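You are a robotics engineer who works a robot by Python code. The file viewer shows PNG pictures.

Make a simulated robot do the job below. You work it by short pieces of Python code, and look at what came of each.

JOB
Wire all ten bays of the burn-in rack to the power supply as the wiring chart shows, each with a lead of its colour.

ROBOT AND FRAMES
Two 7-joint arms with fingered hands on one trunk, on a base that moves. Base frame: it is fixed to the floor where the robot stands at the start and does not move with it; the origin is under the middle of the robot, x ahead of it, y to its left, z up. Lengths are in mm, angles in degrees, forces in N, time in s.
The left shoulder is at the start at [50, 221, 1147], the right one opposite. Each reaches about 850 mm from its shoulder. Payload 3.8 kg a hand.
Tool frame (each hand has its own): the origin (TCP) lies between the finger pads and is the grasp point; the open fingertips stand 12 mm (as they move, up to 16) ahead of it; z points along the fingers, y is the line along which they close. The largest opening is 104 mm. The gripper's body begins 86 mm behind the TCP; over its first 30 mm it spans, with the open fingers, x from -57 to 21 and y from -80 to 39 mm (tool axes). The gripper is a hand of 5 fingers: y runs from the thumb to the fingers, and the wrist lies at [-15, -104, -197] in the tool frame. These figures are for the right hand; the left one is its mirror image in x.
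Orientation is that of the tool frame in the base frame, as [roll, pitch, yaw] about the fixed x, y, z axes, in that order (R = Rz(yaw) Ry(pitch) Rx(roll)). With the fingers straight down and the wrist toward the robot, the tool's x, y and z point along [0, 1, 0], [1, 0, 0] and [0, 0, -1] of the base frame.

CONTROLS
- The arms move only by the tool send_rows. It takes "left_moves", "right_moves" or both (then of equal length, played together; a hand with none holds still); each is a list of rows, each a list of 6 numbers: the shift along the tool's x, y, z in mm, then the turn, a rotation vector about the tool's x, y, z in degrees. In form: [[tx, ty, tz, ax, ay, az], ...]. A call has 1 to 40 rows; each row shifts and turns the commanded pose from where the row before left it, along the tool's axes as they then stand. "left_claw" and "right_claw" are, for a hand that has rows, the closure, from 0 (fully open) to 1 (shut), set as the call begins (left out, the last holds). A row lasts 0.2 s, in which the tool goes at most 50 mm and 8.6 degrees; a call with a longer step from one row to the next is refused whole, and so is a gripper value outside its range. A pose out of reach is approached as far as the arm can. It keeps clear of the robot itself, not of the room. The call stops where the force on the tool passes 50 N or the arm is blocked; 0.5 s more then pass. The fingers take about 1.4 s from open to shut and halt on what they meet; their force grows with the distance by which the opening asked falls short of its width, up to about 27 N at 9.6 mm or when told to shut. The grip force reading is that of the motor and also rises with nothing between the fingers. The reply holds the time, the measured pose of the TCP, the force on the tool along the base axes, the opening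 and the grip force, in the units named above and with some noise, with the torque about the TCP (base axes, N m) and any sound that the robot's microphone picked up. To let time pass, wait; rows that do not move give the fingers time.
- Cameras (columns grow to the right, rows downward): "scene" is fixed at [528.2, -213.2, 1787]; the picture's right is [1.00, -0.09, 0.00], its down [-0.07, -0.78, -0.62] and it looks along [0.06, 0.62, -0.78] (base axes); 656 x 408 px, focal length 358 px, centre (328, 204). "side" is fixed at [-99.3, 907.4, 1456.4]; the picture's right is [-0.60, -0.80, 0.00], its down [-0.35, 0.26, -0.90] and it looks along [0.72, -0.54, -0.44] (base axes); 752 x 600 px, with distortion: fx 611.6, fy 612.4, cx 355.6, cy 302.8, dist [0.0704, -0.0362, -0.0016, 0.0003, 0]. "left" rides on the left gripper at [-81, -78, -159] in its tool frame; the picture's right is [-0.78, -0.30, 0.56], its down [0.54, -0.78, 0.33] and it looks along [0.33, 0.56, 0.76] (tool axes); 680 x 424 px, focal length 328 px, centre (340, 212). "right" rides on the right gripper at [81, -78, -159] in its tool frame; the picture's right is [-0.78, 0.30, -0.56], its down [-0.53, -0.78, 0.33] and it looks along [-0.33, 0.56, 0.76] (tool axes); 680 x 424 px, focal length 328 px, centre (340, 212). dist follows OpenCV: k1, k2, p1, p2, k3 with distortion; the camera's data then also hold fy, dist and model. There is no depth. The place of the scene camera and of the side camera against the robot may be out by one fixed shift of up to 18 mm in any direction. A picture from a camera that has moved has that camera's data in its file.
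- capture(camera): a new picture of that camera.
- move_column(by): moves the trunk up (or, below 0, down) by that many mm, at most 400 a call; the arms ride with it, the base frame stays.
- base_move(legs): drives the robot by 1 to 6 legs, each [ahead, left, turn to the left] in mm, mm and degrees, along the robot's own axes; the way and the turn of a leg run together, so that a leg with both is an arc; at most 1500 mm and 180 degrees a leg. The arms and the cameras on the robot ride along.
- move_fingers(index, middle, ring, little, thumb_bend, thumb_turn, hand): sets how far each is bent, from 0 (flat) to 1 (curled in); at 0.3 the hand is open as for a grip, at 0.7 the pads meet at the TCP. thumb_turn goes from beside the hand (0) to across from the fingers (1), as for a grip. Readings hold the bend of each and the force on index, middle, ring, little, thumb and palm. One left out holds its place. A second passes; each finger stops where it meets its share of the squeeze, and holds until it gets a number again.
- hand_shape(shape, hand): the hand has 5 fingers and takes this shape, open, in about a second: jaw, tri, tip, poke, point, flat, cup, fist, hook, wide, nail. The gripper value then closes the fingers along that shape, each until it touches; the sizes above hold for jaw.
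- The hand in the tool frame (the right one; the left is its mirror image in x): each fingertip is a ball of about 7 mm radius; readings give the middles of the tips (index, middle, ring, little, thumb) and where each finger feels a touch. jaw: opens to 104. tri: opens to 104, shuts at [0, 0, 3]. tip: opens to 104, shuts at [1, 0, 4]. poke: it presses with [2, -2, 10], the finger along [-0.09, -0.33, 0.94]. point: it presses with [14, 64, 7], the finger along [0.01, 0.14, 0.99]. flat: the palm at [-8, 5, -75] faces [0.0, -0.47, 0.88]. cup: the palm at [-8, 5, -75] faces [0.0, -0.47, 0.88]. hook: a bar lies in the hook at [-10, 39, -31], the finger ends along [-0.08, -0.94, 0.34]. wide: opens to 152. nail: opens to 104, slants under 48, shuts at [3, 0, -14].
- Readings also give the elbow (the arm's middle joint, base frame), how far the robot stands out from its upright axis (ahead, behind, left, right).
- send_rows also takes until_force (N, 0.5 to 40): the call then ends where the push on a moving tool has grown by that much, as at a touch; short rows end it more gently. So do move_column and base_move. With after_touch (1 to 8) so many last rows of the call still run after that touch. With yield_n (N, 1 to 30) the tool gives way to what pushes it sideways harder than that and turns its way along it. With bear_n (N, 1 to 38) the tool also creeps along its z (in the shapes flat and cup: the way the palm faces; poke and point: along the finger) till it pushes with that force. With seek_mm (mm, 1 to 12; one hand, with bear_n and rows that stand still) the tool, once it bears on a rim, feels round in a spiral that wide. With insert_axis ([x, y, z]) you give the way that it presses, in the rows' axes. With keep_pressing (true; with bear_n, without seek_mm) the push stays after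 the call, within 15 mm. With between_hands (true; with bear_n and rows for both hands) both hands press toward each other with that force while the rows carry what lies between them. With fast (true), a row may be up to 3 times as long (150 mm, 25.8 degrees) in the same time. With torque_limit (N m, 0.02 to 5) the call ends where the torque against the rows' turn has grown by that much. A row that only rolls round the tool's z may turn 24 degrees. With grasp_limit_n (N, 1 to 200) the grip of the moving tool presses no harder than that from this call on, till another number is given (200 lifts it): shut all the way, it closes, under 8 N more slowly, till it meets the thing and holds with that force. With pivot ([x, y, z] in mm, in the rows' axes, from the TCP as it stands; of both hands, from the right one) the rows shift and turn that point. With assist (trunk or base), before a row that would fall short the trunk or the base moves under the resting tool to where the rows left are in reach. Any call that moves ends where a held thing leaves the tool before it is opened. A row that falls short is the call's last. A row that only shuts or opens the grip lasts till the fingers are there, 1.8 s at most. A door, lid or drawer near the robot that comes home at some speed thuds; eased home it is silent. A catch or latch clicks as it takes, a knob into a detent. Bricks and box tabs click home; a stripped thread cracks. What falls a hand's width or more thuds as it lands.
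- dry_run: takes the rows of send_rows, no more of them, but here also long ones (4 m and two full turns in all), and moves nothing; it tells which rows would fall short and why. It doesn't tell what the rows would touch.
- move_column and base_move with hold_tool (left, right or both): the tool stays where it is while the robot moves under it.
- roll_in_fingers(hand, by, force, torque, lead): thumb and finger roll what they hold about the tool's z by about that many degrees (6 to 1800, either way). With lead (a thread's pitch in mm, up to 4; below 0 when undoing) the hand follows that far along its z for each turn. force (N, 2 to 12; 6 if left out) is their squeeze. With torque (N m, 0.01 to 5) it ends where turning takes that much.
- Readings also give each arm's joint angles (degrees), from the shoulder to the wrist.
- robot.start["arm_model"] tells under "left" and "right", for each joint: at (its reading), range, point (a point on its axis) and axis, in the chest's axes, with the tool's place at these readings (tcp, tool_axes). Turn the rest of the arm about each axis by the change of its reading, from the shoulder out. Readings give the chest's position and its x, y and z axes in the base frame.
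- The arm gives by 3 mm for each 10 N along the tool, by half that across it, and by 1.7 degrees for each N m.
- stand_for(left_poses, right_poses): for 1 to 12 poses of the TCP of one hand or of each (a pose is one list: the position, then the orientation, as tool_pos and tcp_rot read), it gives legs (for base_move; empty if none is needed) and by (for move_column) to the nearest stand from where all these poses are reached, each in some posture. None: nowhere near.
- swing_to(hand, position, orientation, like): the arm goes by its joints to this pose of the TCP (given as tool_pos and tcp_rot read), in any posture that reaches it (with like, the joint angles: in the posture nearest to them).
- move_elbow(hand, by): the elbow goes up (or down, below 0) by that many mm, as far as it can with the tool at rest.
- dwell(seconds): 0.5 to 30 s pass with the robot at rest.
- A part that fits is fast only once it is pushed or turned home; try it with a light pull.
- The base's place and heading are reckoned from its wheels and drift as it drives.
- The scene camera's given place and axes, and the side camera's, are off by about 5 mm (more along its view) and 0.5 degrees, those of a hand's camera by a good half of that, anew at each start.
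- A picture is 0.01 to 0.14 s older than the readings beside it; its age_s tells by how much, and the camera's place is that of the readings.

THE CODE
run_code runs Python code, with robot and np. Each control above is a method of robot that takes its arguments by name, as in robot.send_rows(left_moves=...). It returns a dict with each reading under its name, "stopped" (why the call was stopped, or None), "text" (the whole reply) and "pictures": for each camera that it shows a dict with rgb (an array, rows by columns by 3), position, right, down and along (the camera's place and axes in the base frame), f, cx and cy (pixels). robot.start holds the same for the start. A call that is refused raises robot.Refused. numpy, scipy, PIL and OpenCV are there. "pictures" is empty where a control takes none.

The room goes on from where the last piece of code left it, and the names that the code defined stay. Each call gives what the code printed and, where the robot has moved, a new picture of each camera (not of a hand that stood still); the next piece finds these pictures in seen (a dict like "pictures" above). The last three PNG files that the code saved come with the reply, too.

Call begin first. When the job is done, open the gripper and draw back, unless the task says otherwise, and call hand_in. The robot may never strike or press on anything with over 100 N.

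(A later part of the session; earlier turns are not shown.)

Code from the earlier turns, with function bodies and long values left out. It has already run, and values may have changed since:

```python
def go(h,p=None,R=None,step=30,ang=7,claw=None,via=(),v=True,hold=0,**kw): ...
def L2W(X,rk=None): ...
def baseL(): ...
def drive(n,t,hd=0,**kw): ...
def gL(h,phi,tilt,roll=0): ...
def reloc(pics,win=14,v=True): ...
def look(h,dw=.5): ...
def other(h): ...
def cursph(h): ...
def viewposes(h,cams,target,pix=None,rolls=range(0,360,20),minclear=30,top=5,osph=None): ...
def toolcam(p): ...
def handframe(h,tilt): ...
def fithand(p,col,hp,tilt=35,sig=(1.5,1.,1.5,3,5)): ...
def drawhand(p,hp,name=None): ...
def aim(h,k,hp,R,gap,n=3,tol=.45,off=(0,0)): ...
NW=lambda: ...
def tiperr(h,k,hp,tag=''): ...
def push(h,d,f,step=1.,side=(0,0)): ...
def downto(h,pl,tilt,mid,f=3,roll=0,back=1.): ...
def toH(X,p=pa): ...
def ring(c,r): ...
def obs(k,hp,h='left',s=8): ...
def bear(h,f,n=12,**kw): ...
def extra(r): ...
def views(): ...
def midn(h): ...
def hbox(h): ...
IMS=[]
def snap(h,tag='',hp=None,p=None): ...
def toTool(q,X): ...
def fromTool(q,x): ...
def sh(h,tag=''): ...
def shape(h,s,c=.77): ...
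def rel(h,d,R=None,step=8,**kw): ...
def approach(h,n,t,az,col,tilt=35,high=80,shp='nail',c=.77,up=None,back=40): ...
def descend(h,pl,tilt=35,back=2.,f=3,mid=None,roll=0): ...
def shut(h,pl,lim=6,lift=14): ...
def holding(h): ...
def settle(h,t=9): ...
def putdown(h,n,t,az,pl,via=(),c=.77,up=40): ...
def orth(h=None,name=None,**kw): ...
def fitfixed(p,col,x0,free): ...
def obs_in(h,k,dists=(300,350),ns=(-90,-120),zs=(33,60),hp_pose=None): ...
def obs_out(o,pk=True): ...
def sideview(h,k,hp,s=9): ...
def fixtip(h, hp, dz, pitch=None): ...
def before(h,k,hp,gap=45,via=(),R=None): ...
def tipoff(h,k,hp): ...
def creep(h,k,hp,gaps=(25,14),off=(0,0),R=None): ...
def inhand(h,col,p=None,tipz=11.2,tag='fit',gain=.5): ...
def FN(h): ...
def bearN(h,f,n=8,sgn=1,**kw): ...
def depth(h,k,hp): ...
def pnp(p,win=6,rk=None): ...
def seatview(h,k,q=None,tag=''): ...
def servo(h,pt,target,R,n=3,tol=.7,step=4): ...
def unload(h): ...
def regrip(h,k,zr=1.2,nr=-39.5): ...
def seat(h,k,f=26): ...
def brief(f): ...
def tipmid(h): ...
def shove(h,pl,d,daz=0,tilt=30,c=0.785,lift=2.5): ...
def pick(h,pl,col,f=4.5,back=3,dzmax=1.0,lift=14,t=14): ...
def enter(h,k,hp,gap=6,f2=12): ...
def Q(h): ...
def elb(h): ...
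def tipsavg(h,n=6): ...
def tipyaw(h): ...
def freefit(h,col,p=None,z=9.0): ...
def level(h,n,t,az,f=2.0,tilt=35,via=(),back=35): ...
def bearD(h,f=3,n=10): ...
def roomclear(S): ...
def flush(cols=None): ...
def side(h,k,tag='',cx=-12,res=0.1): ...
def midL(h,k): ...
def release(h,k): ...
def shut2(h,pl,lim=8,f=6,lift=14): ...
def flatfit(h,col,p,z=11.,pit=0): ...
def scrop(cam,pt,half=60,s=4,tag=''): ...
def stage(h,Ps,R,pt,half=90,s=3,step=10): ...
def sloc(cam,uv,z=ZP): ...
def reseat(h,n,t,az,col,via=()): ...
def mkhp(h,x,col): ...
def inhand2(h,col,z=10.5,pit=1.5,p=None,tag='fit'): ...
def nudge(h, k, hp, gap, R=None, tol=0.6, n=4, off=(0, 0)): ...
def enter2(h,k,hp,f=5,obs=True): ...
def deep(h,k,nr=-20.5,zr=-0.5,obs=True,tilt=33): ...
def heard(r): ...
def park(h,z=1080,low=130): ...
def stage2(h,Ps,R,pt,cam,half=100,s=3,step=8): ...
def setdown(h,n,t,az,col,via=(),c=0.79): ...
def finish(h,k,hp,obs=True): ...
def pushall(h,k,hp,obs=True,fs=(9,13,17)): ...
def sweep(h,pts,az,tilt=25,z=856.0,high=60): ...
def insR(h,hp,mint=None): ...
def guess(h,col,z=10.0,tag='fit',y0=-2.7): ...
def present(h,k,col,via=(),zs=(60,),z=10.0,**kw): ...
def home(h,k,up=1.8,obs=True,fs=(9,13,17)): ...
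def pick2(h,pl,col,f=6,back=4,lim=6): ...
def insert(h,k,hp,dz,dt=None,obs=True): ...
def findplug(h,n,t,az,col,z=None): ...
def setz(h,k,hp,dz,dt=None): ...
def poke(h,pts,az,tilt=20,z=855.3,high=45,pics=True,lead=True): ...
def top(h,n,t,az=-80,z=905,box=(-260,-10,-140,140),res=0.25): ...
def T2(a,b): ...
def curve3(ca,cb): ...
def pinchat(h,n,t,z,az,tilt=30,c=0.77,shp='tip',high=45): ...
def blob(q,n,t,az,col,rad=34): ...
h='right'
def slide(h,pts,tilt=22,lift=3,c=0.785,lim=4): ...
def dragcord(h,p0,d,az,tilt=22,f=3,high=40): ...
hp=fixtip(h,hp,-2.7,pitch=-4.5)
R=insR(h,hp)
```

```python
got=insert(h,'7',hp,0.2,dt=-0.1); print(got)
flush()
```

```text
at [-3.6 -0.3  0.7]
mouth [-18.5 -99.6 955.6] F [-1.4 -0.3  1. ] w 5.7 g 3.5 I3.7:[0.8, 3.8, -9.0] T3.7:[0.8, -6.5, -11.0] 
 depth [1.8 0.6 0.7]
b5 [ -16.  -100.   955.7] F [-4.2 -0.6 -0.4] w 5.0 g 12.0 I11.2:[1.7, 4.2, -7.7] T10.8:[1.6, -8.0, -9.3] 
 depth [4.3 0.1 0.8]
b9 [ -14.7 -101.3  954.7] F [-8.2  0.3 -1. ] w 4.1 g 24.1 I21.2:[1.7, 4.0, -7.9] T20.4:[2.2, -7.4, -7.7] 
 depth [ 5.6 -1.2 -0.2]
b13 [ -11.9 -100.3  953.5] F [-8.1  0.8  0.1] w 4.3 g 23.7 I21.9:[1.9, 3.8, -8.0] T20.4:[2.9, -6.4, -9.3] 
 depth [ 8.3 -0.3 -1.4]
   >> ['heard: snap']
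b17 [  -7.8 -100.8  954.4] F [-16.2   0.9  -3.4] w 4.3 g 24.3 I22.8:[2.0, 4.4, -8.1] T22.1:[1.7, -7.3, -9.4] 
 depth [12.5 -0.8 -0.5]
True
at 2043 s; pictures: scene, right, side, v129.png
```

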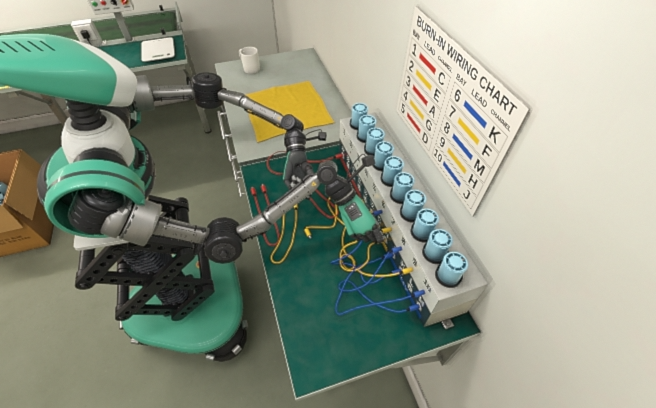

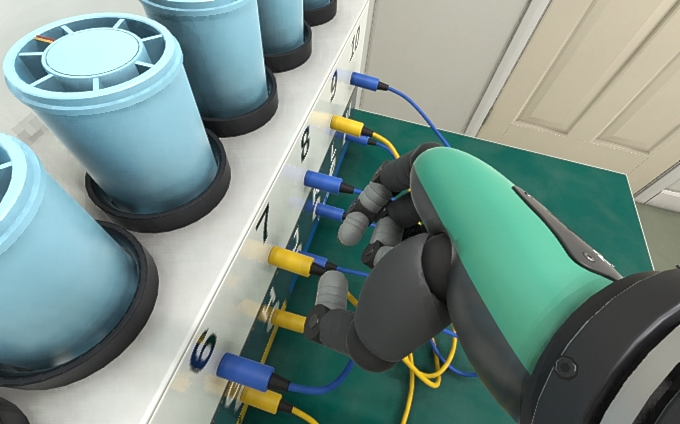

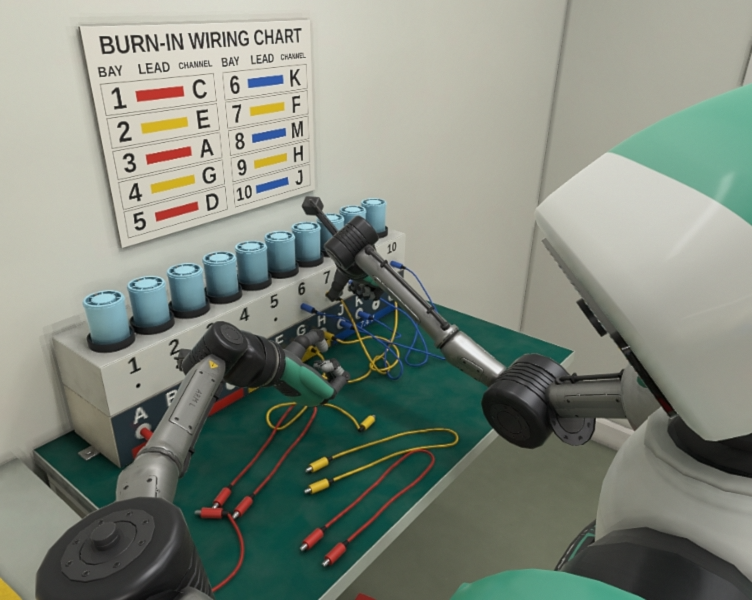

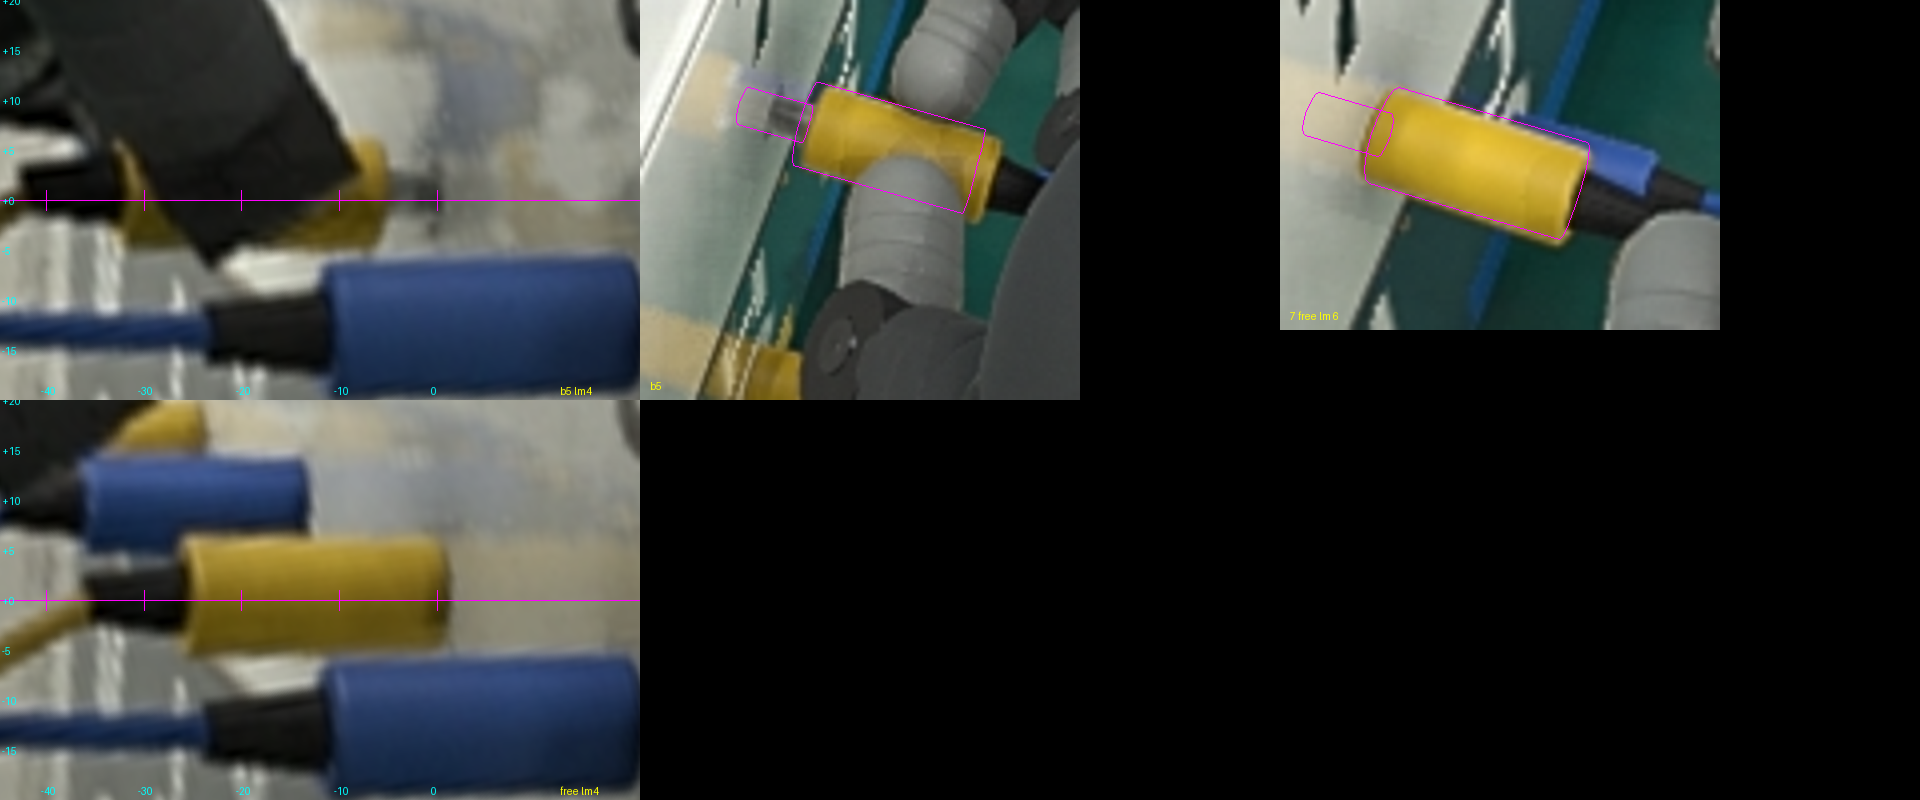

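```python
rel(h,[-60,0,35],step=12)
obs_out('left')
go(h,L2W([-250,-60,1020]),gL(h,55,35),step=25,v=False)
drive(-732,470)
reloc([look('right')],win=20)
top(h,-280,40,75,945,box=(-370,-10,-20,420),res=0.36)
flush()
```

```text
park left None [-2.5, 75.9, 36.5, 135.1, 81.3, -74.3, 64.7]
 q [  30.   44.   18.  135.   64. -105.   56.] [-587.  706.  966.]
base [-734.11  467.56    1.  ] None
reloc [31] moved [0.34 8.08 0.33] res 0.03
at 2061 s; pictures: scene, right, left, side, t130.png
```

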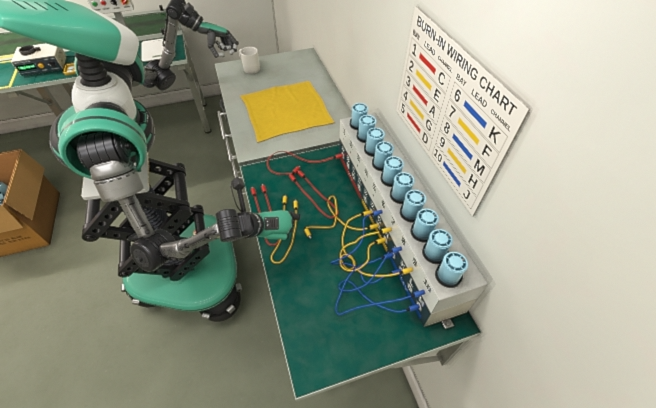

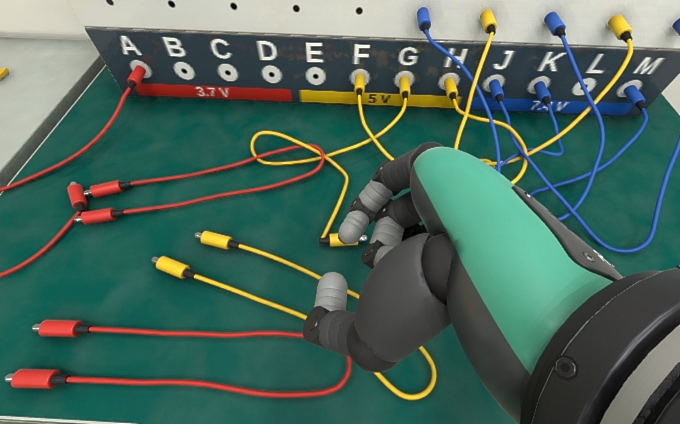

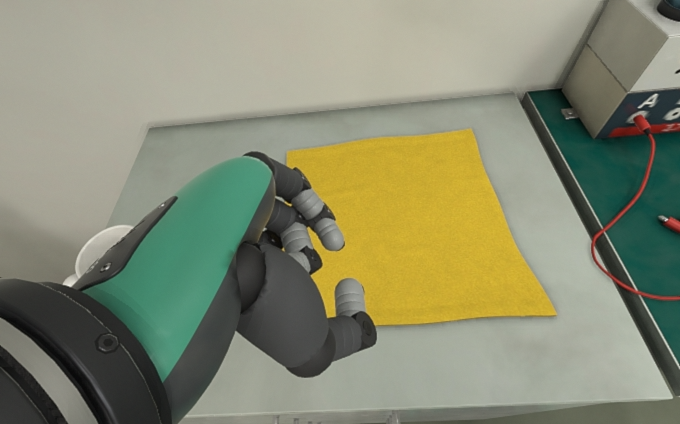

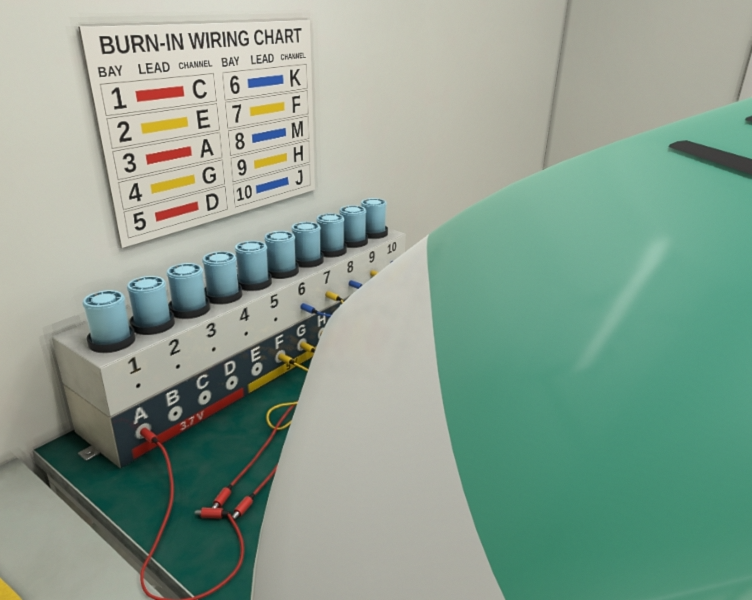

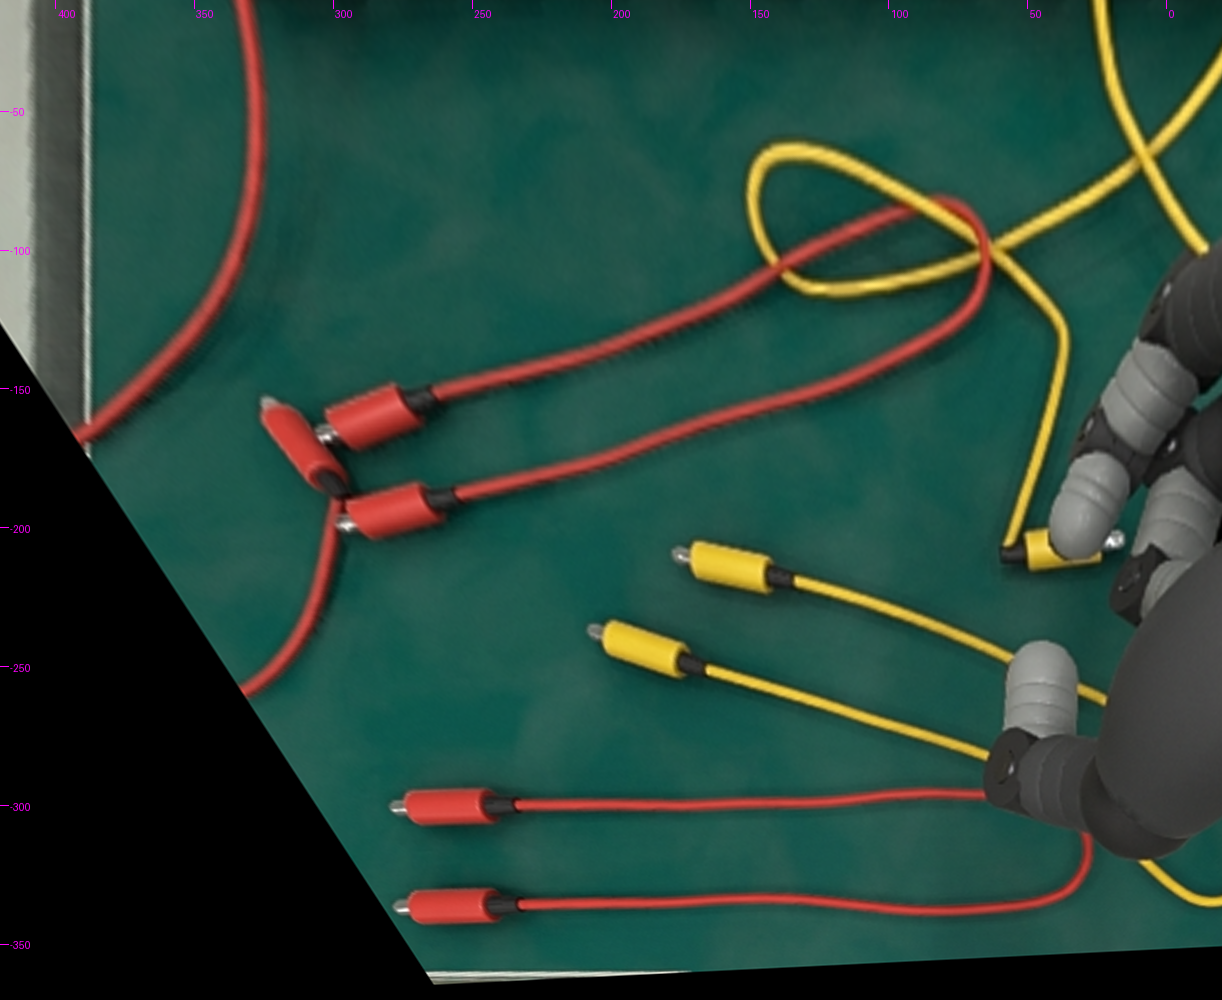

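```python
pl=approach(h,-214,157,78,'y',high=40)
hp=pick2(h,pl,'y') if pl else None
flush()
```

```text
q [ 12.  26.  26. 108.  55. -81.  15.] elbow [-633.  109.  888.]
blob [   0.6 -214.5  156.7   77.1  351.8]
plug not seen
blob [   0.4 -214.4  157.1   76.5  346.8]
plug [-214.7  156.4  853. ] az 77.8 lm 7 rep [-0.6 -1.3 -0.7] rms 0.072
down [-213.8  154.2  840. ] F [0.5 0.2 5.3] w 24.1 g 0.0 R2.8:[-33.9, 22.2, -29.2] L2.5:[-44.0, 10.4, -41.3] 
plug from pinch (along,left,up) [ 6.2  0.7 -1. ] lm 0 dz -1.4
shut [-214.   154.3  839.6] F [-0.7 -0.6  4.4] w 5.4 g 5.9 I6.9:[3.0, 4.4, -12.6] R0.4:[-34.2, 16.8, -29.1] T6.8:[1.6, -8.0, -12.5] 
lift [-214.8  155.3  853.1] F [-0.2  0.1  0.1] w 3.8 g 2.8 I3.8:[2.5, 3.1, -12.3] T3.6:[2.4, -8.1, -12.2] 
   flat yaw 4.5 -> pitch -0.7 w 3.8
inhand [-1.9  3.4 10.   4.2 -0.7] tip [19.5  4.9  9.7] 0.166
at 2077 s; pictures: scene, right, side, v131.png
```

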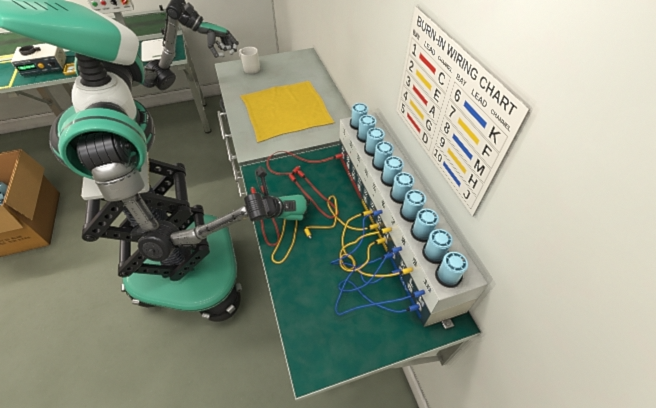

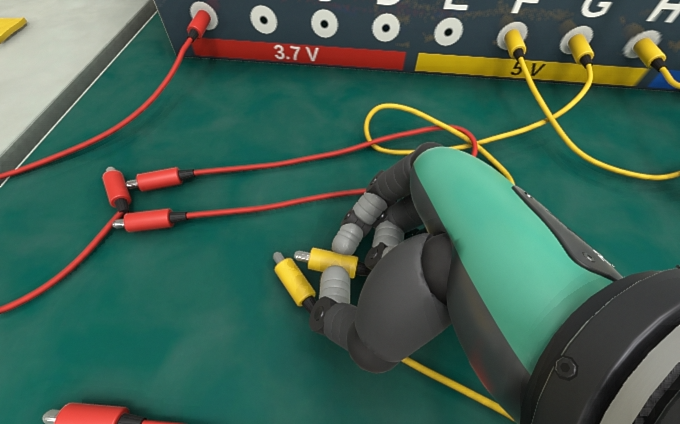

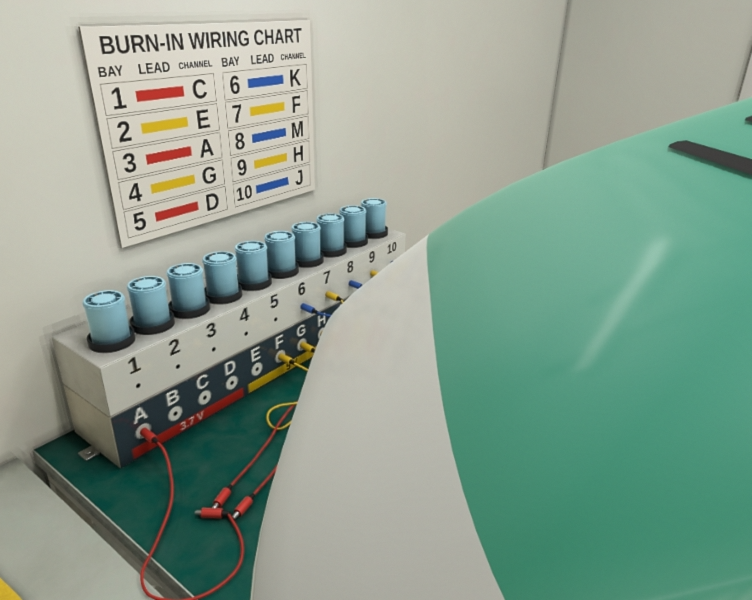

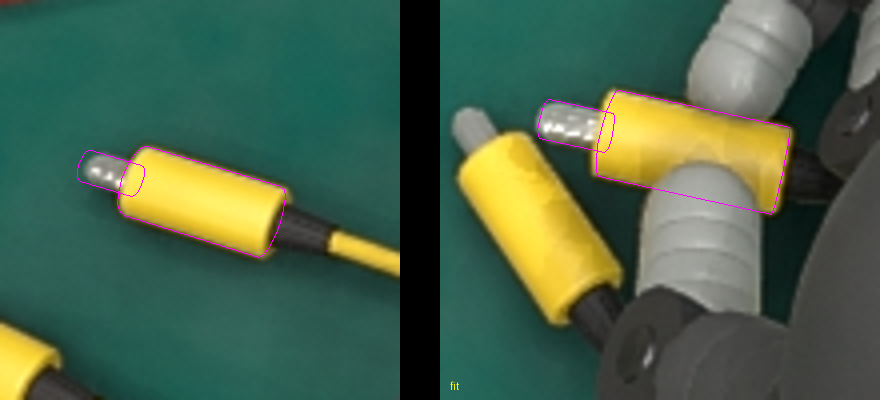

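```python
setdown(h,-190,125,75,'y',via=[(L2W([-203,140,858]),gL(h,77,35))])
rel(h,[0,0,12],step=4); rel(h,[0,0,15],step=8)
pl=approach(h,-190,125,75,'y',high=0)
hp=pick2(h,pl,'y',back=3) if pl else None
flush()
```

```text
set [-186.3  125.2  839.8] F [-0.3 -0.1  2. ] w 4.4 g 5.0 I5.1:[2.2, 3.1, -11.9] R0.6:[-34.6, 20.6, -29.3] L0.4:[-49.1, 13.4, -38.4] T5.3:[2.0, -8.3, -11.9] 
open [-186.2  125.1  839.7] F [ 1.5 -0.6  3.2] w 21.6 g 0.1 R2.2:[-35.1, 24.2, -28.7] L0.8:[-50.4, 15.4, -38.0] 
lies [-1.9 -0.4 13.3  1.2  0. ] 0.111
q [ 16.  29.  25. 101.  55. -79.  14.] elbow [-617.   95.  900.]
blob [   5.4 -186.7  129.2   77.9  351.5]
plug [-186.9  128.7  853. ] az 79.0 lm 10 rep [ 0.7 -2.3 -1.1] rms 0.068
down [-186.7  127.6  840.1] F [-1.1  0.8  6.4] w 23.3 g 0.1 M0.3:[-13.1, 0.8, -24.0] R3.3:[-34.4, 24.0, -29.3] L3.0:[-47.1, 12.6, -39.2] 
plug from pinch (along,left,up) [ 4.3 -1.2 -1.6] lm 0 dz -0.9
shut [-186.4  127.5  839.9] F [0.1 0.3 3.8] w 5.7 g 6.2 I7.0:[3.7, 4.0, -12.6] T7.4:[4.0, -7.9, -12.7] 
lift [-185.8  127.6  852.5] F [ 0.9 -0.1  0.1] w 5.8 g 3.3 I3.6:[2.3, 3.5, -12.0] T3.7:[2.3, -6.5, -13.0] 
   flat yaw 1.5 -> pitch 4.6 w 5.8
inhand [-2.8  2.4 10.   4.4  4.6] tip [18.6  4.1 11.7] 0.199
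at 2102 s; pictures: scene, right, side, v132.png
```

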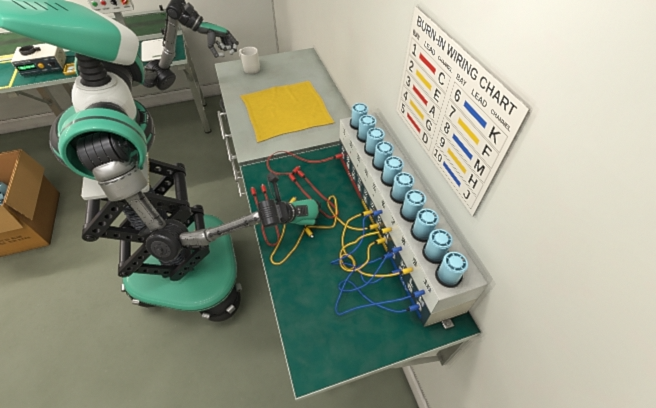

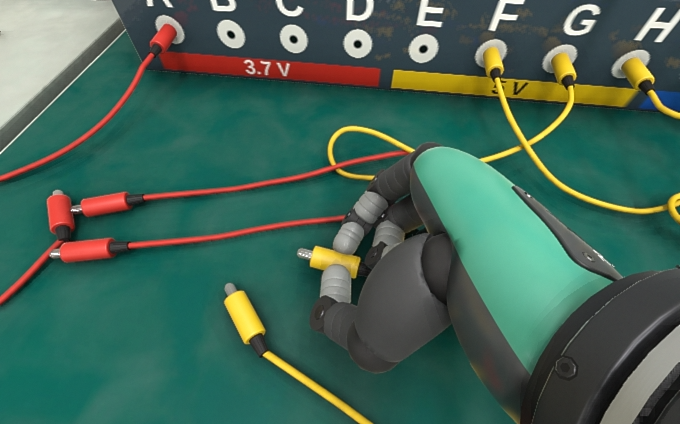

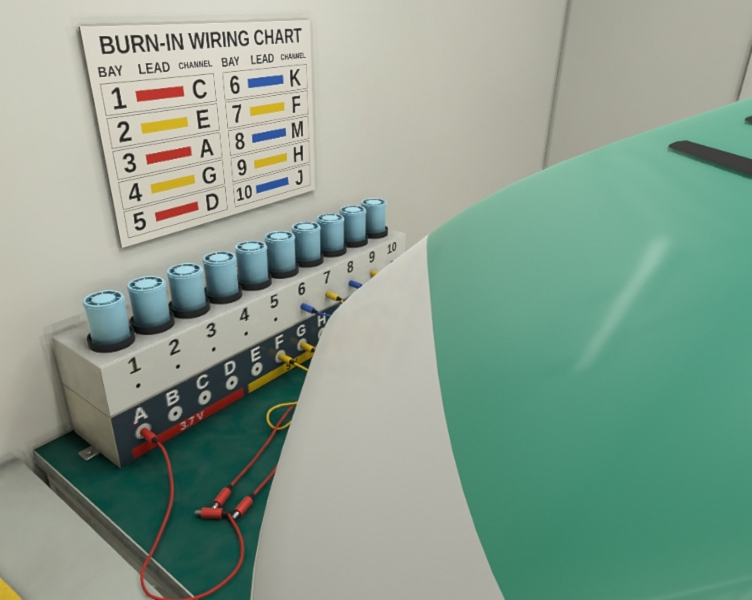

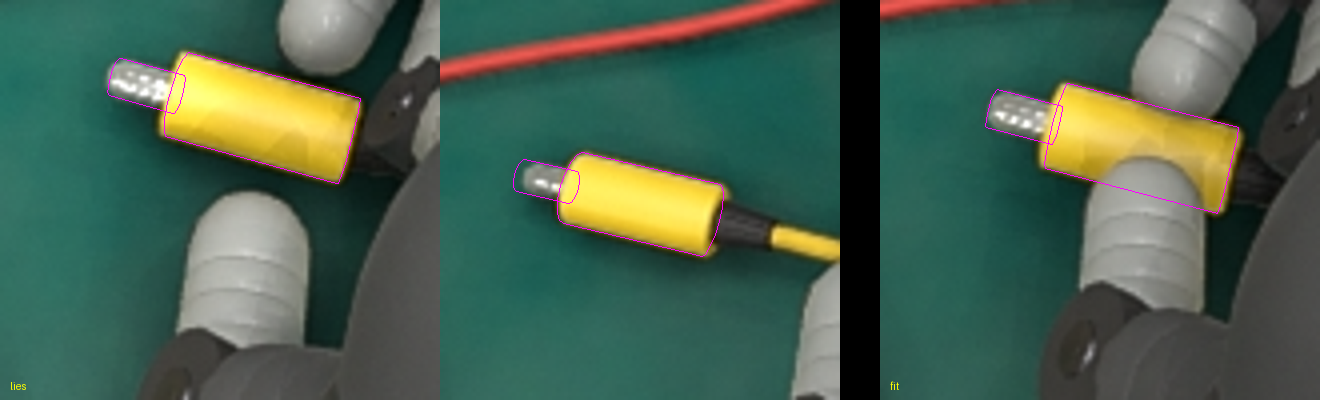

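```python
hp=present(h,'E','y',via=[(L2W([-186,127,895]),gL(h,76,34)),(L2W([-160,115,905]),gL(h,48,33)),(L2W([-110,88,898]),gL(h,18,32))])
flush()
```

```text
flat yaw 1.5 -> pitch 4.6 w 5.8
inhand [-2.8  2.4 10.   4.4  4.6] tip [18.6  4.1 11.7] 0.199
before [-66.6  77.6 879.4] F [ 0.3 -0.3 -0.4] w 5.8 g 3.2 I3.3:[2.1, 3.9, -12.0] T3.2:[2.1, -7.3, -12.8] 
q [ 47.  12.  -3.  76. -28. -89.  96.] elbow [-475.  191.  937.]
   flat yaw 1.9 -> pitch 4.0 w 5.8
inhand [-2.8  2.7 10.   4.4  4. ] tip [18.5  4.3 11.5] 0.184
  gap 32 tip [-32.3   0.3   0.2] lm 10
  gap 22 tip [-22.   -0.2  -0.7] lm 10
 at [-8.4 -0.8  0.4] [ 55.  13.  -7.  63. -25. -85. 101.] clear 13.0
view [-120.  431.  947.] [ 82.   3. -82.  57. -55.  50. -15.] m 26 cl 46
own lm 8 obs lm 8 tip [-7.7 -0.4  0.8] axis [ 1.    0.   -0.03]
at 2124 s; pictures: scene, right, left, side, v133.png
```

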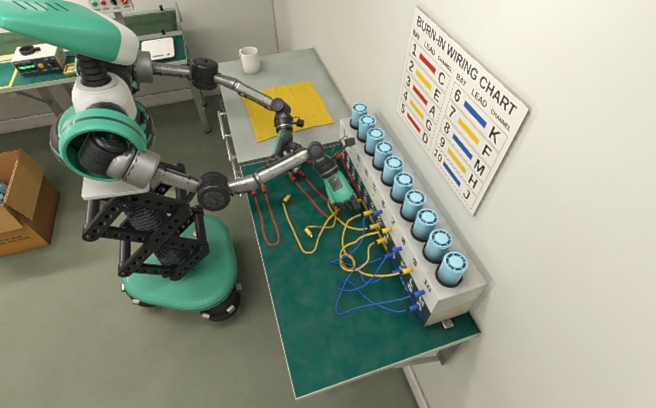

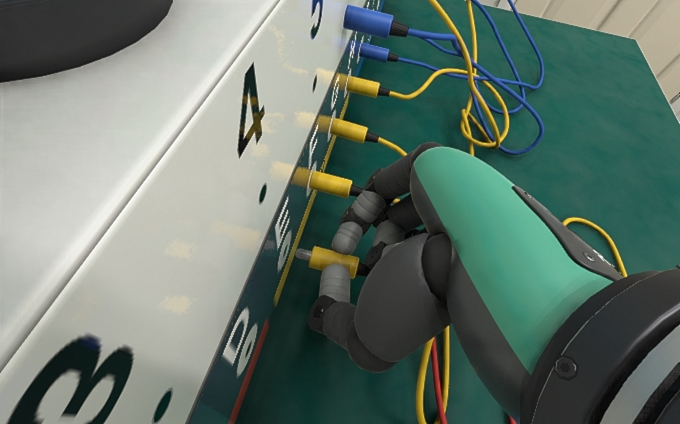

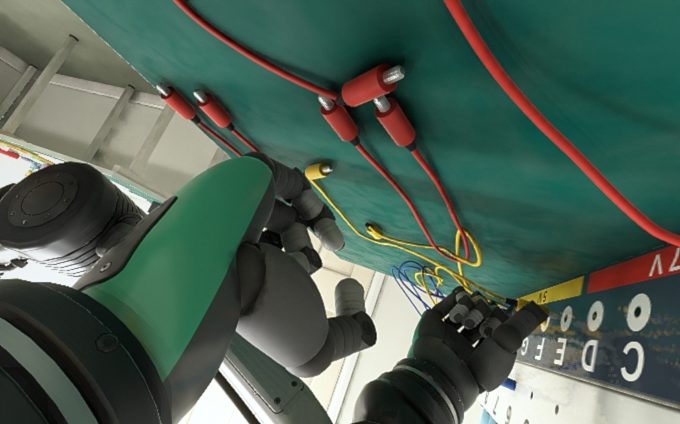

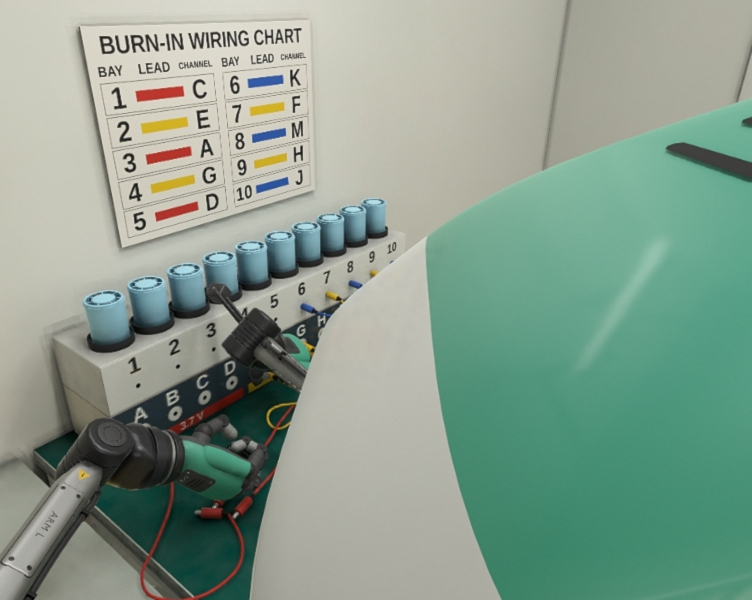

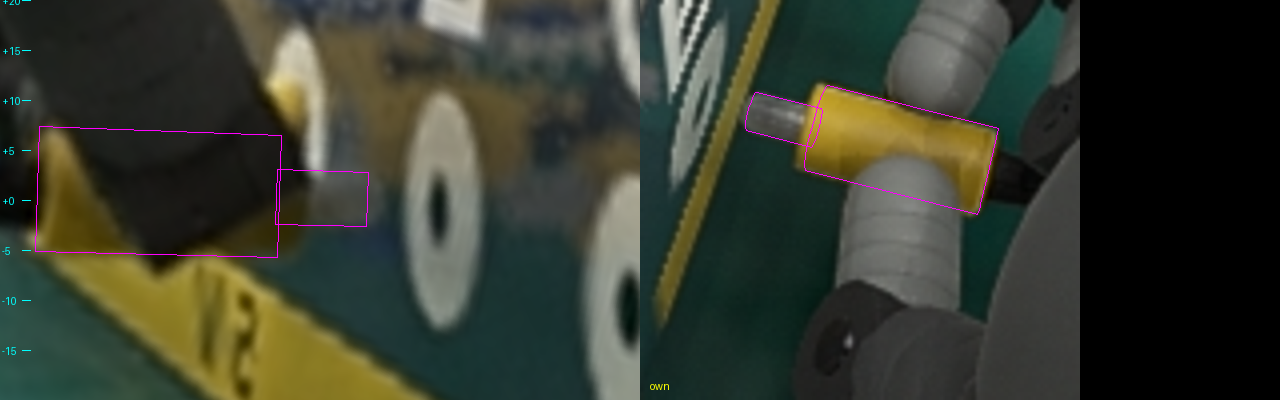

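```python
got=insert(h,'E',hp,0.7); print(got)
flush()
```

```text
at [-1.7 -0.1  0.6]
mouth [-19.   74.1 878.8] F [-1.7  0.6 -0.8] w 4.8 g 6.0 I5.0:[0.2, 3.0, -8.9] T5.8:[4.1, -8.4, -10.0] 
 depth [ 1.4 -0.1  1.3]
b5 [-17.5  73.5 878.3] F [-3.8  2.4 -0.2] w 4.7 g 12.1 I10.8:[1.3, 2.6, -9.2] T12.5:[4.0, -7.9, -9.2] 
 depth [ 2.9 -0.7  0.8]
b9 [-15.3  74.3 878.6] F [-7.8  3.2 -0.4] w 4.5 g 24.2 I21.8:[2.3, 4.2, -7.9] T22.8:[5.1, -7.8, -9.4] 
 depth [5.1 0.1 1.1]
b13 [-11.3  75.1 878. ] F [-7.4  2.8 -1.2] w 4.0 g 24.4 I21.8:[2.0, 4.2, -9.4] T22.6:[3.6, -8.0, -8.8] 
 depth [9.1 0.9 0.5]
   >> ['heard: snap']
b17 [ -8.1  76.1 878.2] F [-15.2   4.    1. ] w 4.0 g 24.1 I23.1:[0.1, 3.0, -9.1] T25.0:[2.8, -8.3, -9.0] 
 depth [12.3  1.9  0.7]
True
at 2140 s; pictures: scene, right, side, v134.png
```

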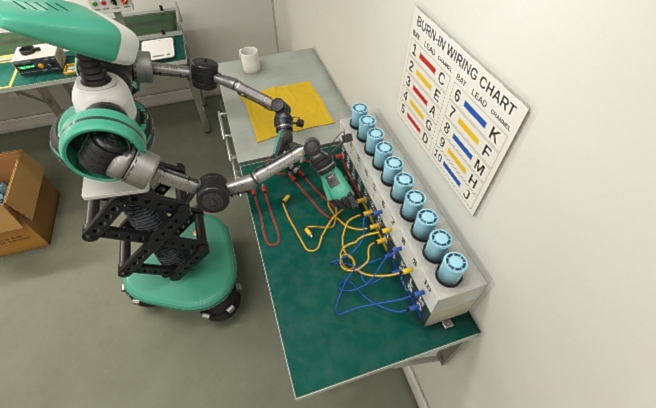

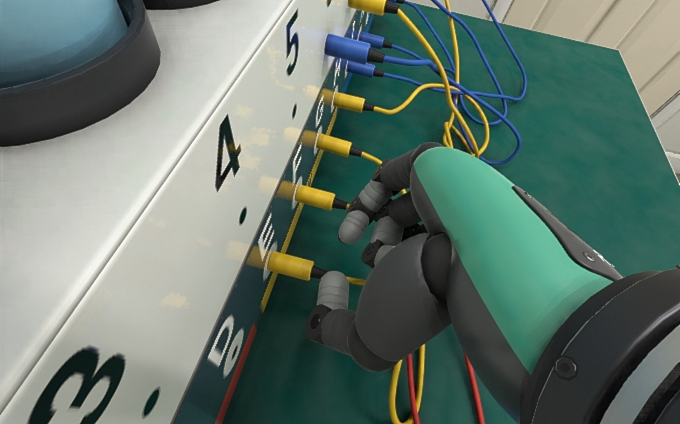

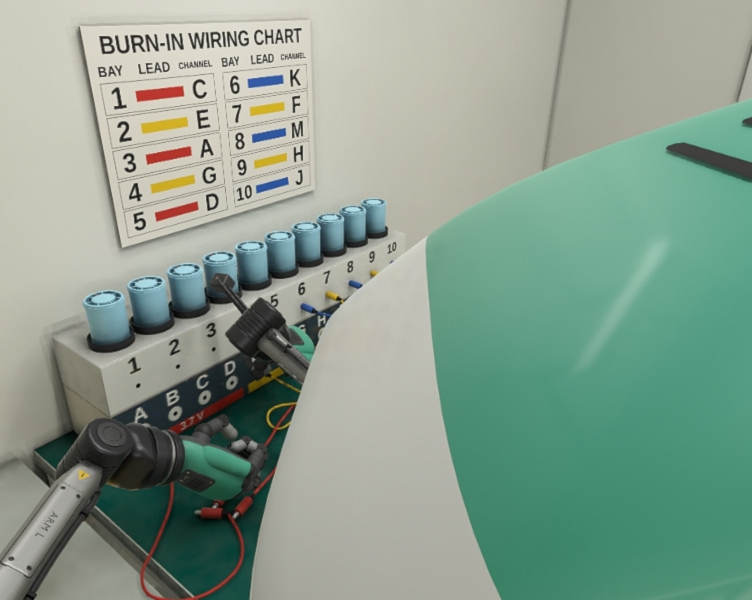

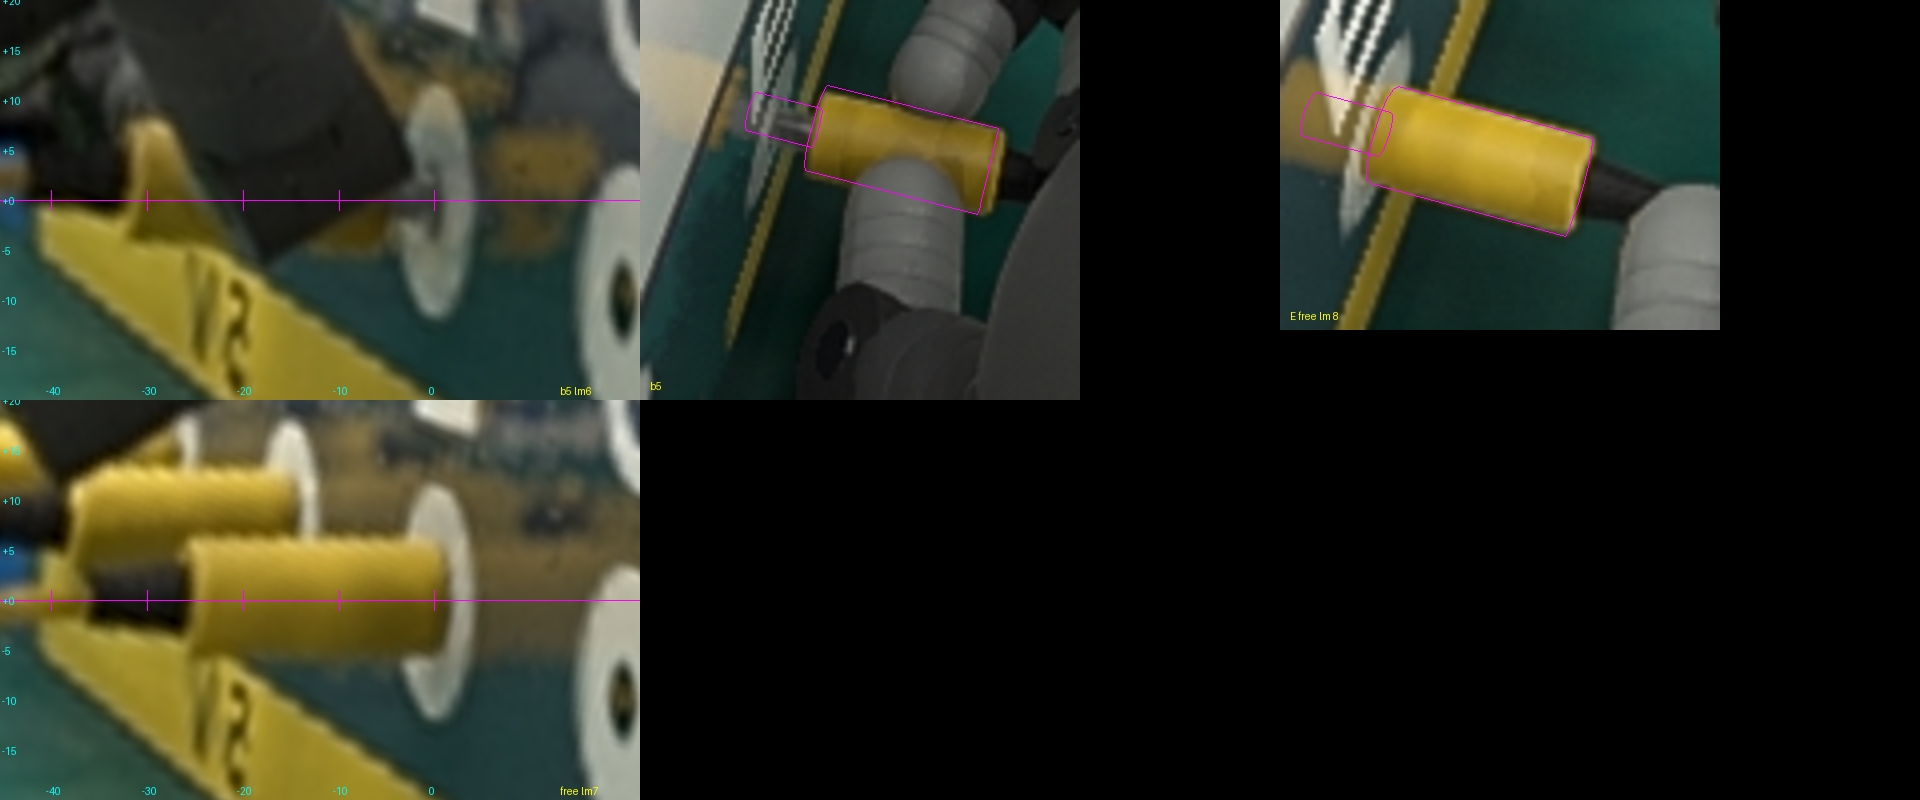

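```python
rel(h,[-55,10,35],step=12)
obs_out('left')
go(h,L2W([-240,80,1000]),gL(h,55,35),step=25,v=False)
drive(-732,570)
reloc([look('right')],win=20)
top(h,-250,150,80,935,box=(-370,-10,-20,420),res=0.36)
flush()
```

```text
park left None [-1.7, 76.0, 36.1, 135.4, 81.4, -74.4, 65.1]
 q [  30.   45.   18.  135.   64. -104.   56.] [-588.  899.  964.]
base [-732.76  574.43    0.77] None
reloc [26] moved [1.15 0.63 0.11] res 0.04
at 2157 s; pictures: scene, right, left, side, t135.png
```

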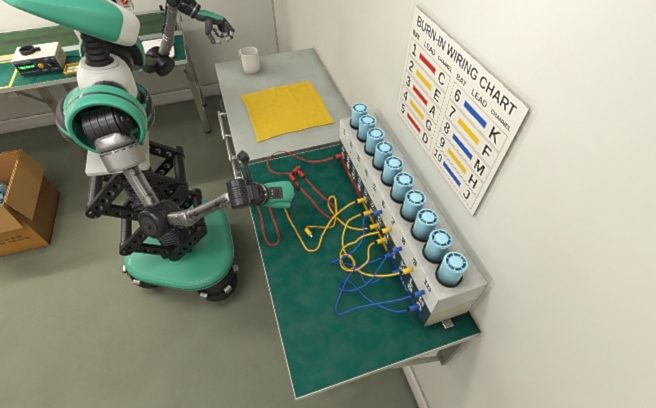

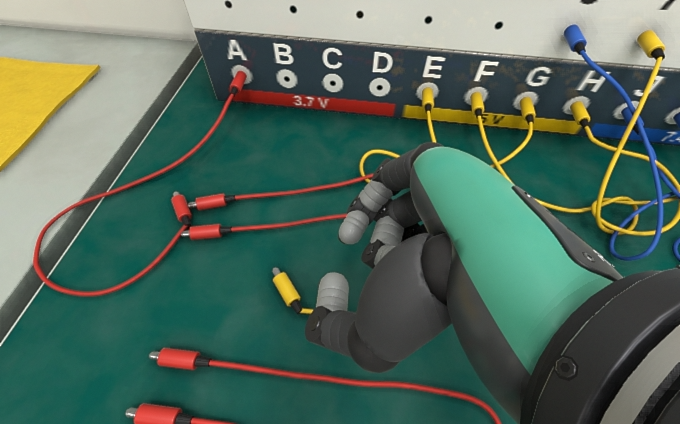

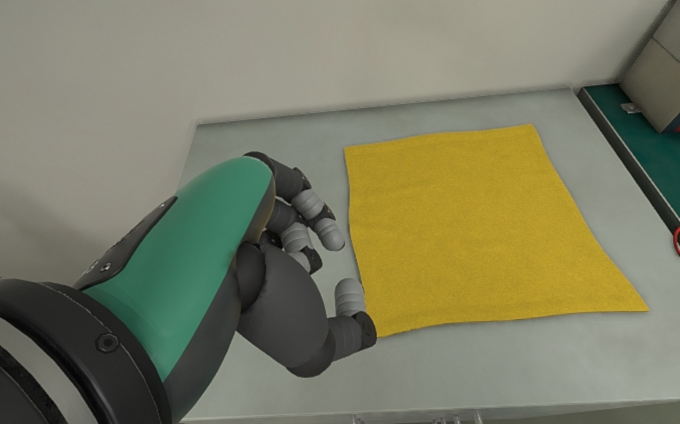

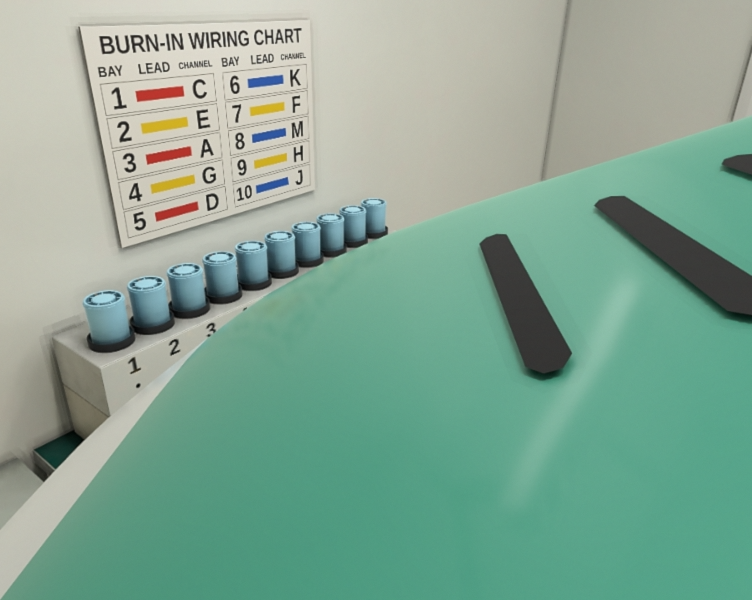

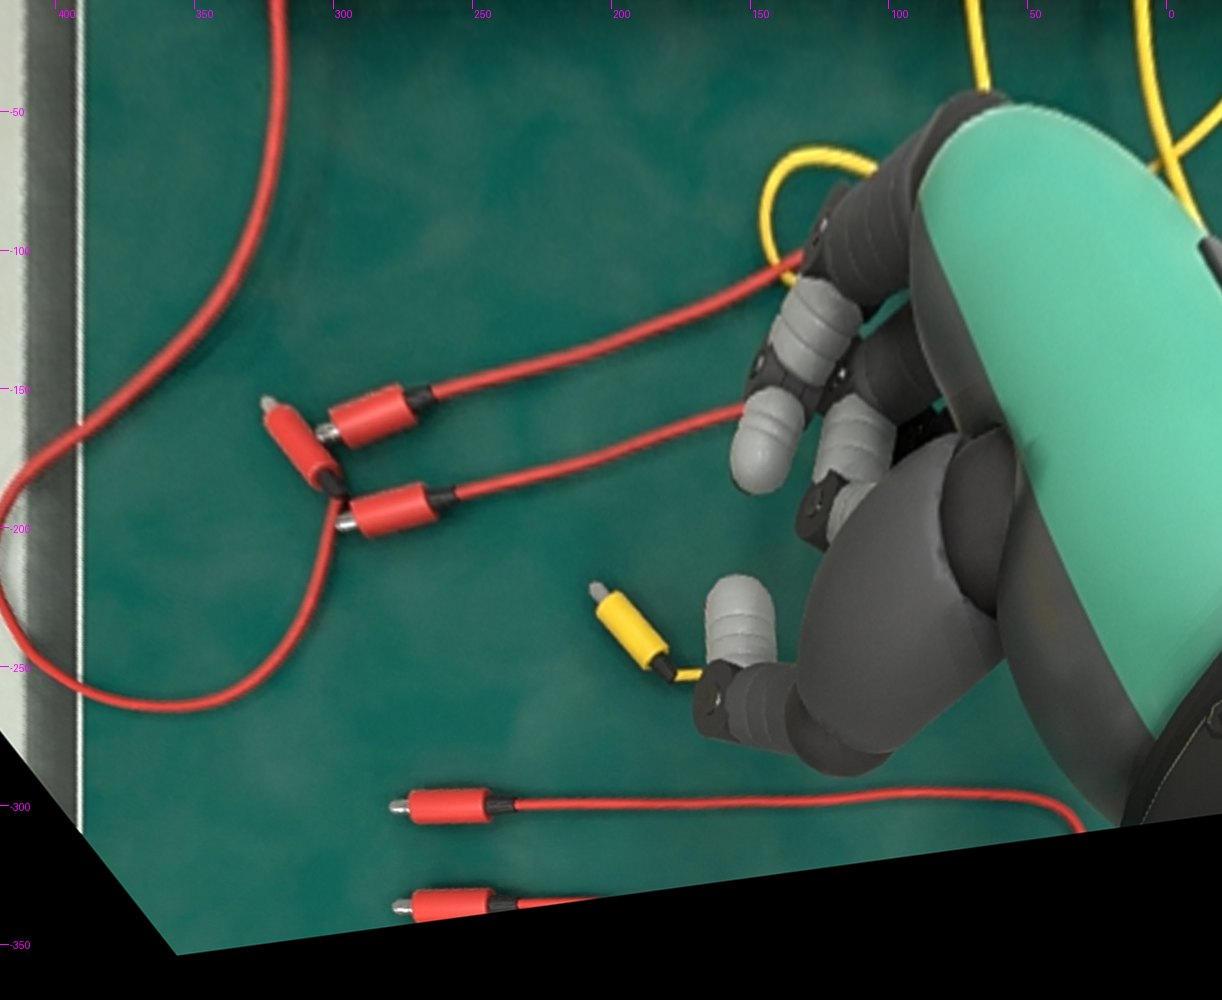

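```python
pinchat(h,-158.5,285,854.3,108,tilt=25,c=0.81,high=50)
IMS.pop(0)
slide(h,[(-150,278,106),(-112,262,88)],tilt=25,lift=0.8)
pl=approach(h,-112,262,88,'r',high=12)
flush()
```

```text
corr [1.4 1.4 0. ] lm 7
down [-158.6  283.1  857.7] F [-0.2 -0.8  2. ] w 20.1 g 0.2 T1.8:[-6.3, -20.4, 11.7] 
mid cam [-158.6  285.2  855.8] kin [-159.5  284.7  856. ]
shut [-158.5  283.   858. ] F [-0.3 -0.1  3.4] w 2.5 g 3.8 I5.3:[0.1, 4.7, 5.9] T4.8:[-0.2, -4.8, 4.9] 
moved [-113.5  260.4  858.9] F [-0.6  0.  -0.6] w 4.8 g 3.2 I3.2:[0.3, 4.9, 6.1] T3.3:[-0.2, -5.2, 5.2] 
dn [-113.4  260.5  858.6] F [-0.4  0.4  0.1] w 4.8 g 2.8 I3.3:[-0.3, 5.0, 5.7] T3.5:[0.6, -5.8, 5.7] 
q [ 39.  30.  10.  74.  59. -78.  -0.] elbow [-522.  204.  942.]
blob [   1.7 -112.3  263.7   90.5  323. ]
plug [-112.4  262.9  853. ] az 92.1 lm 7 rep [-0.1 -0.2 -0.5] rms 0.074
at 2184 s; pictures: scene, right, side, v136.png
```

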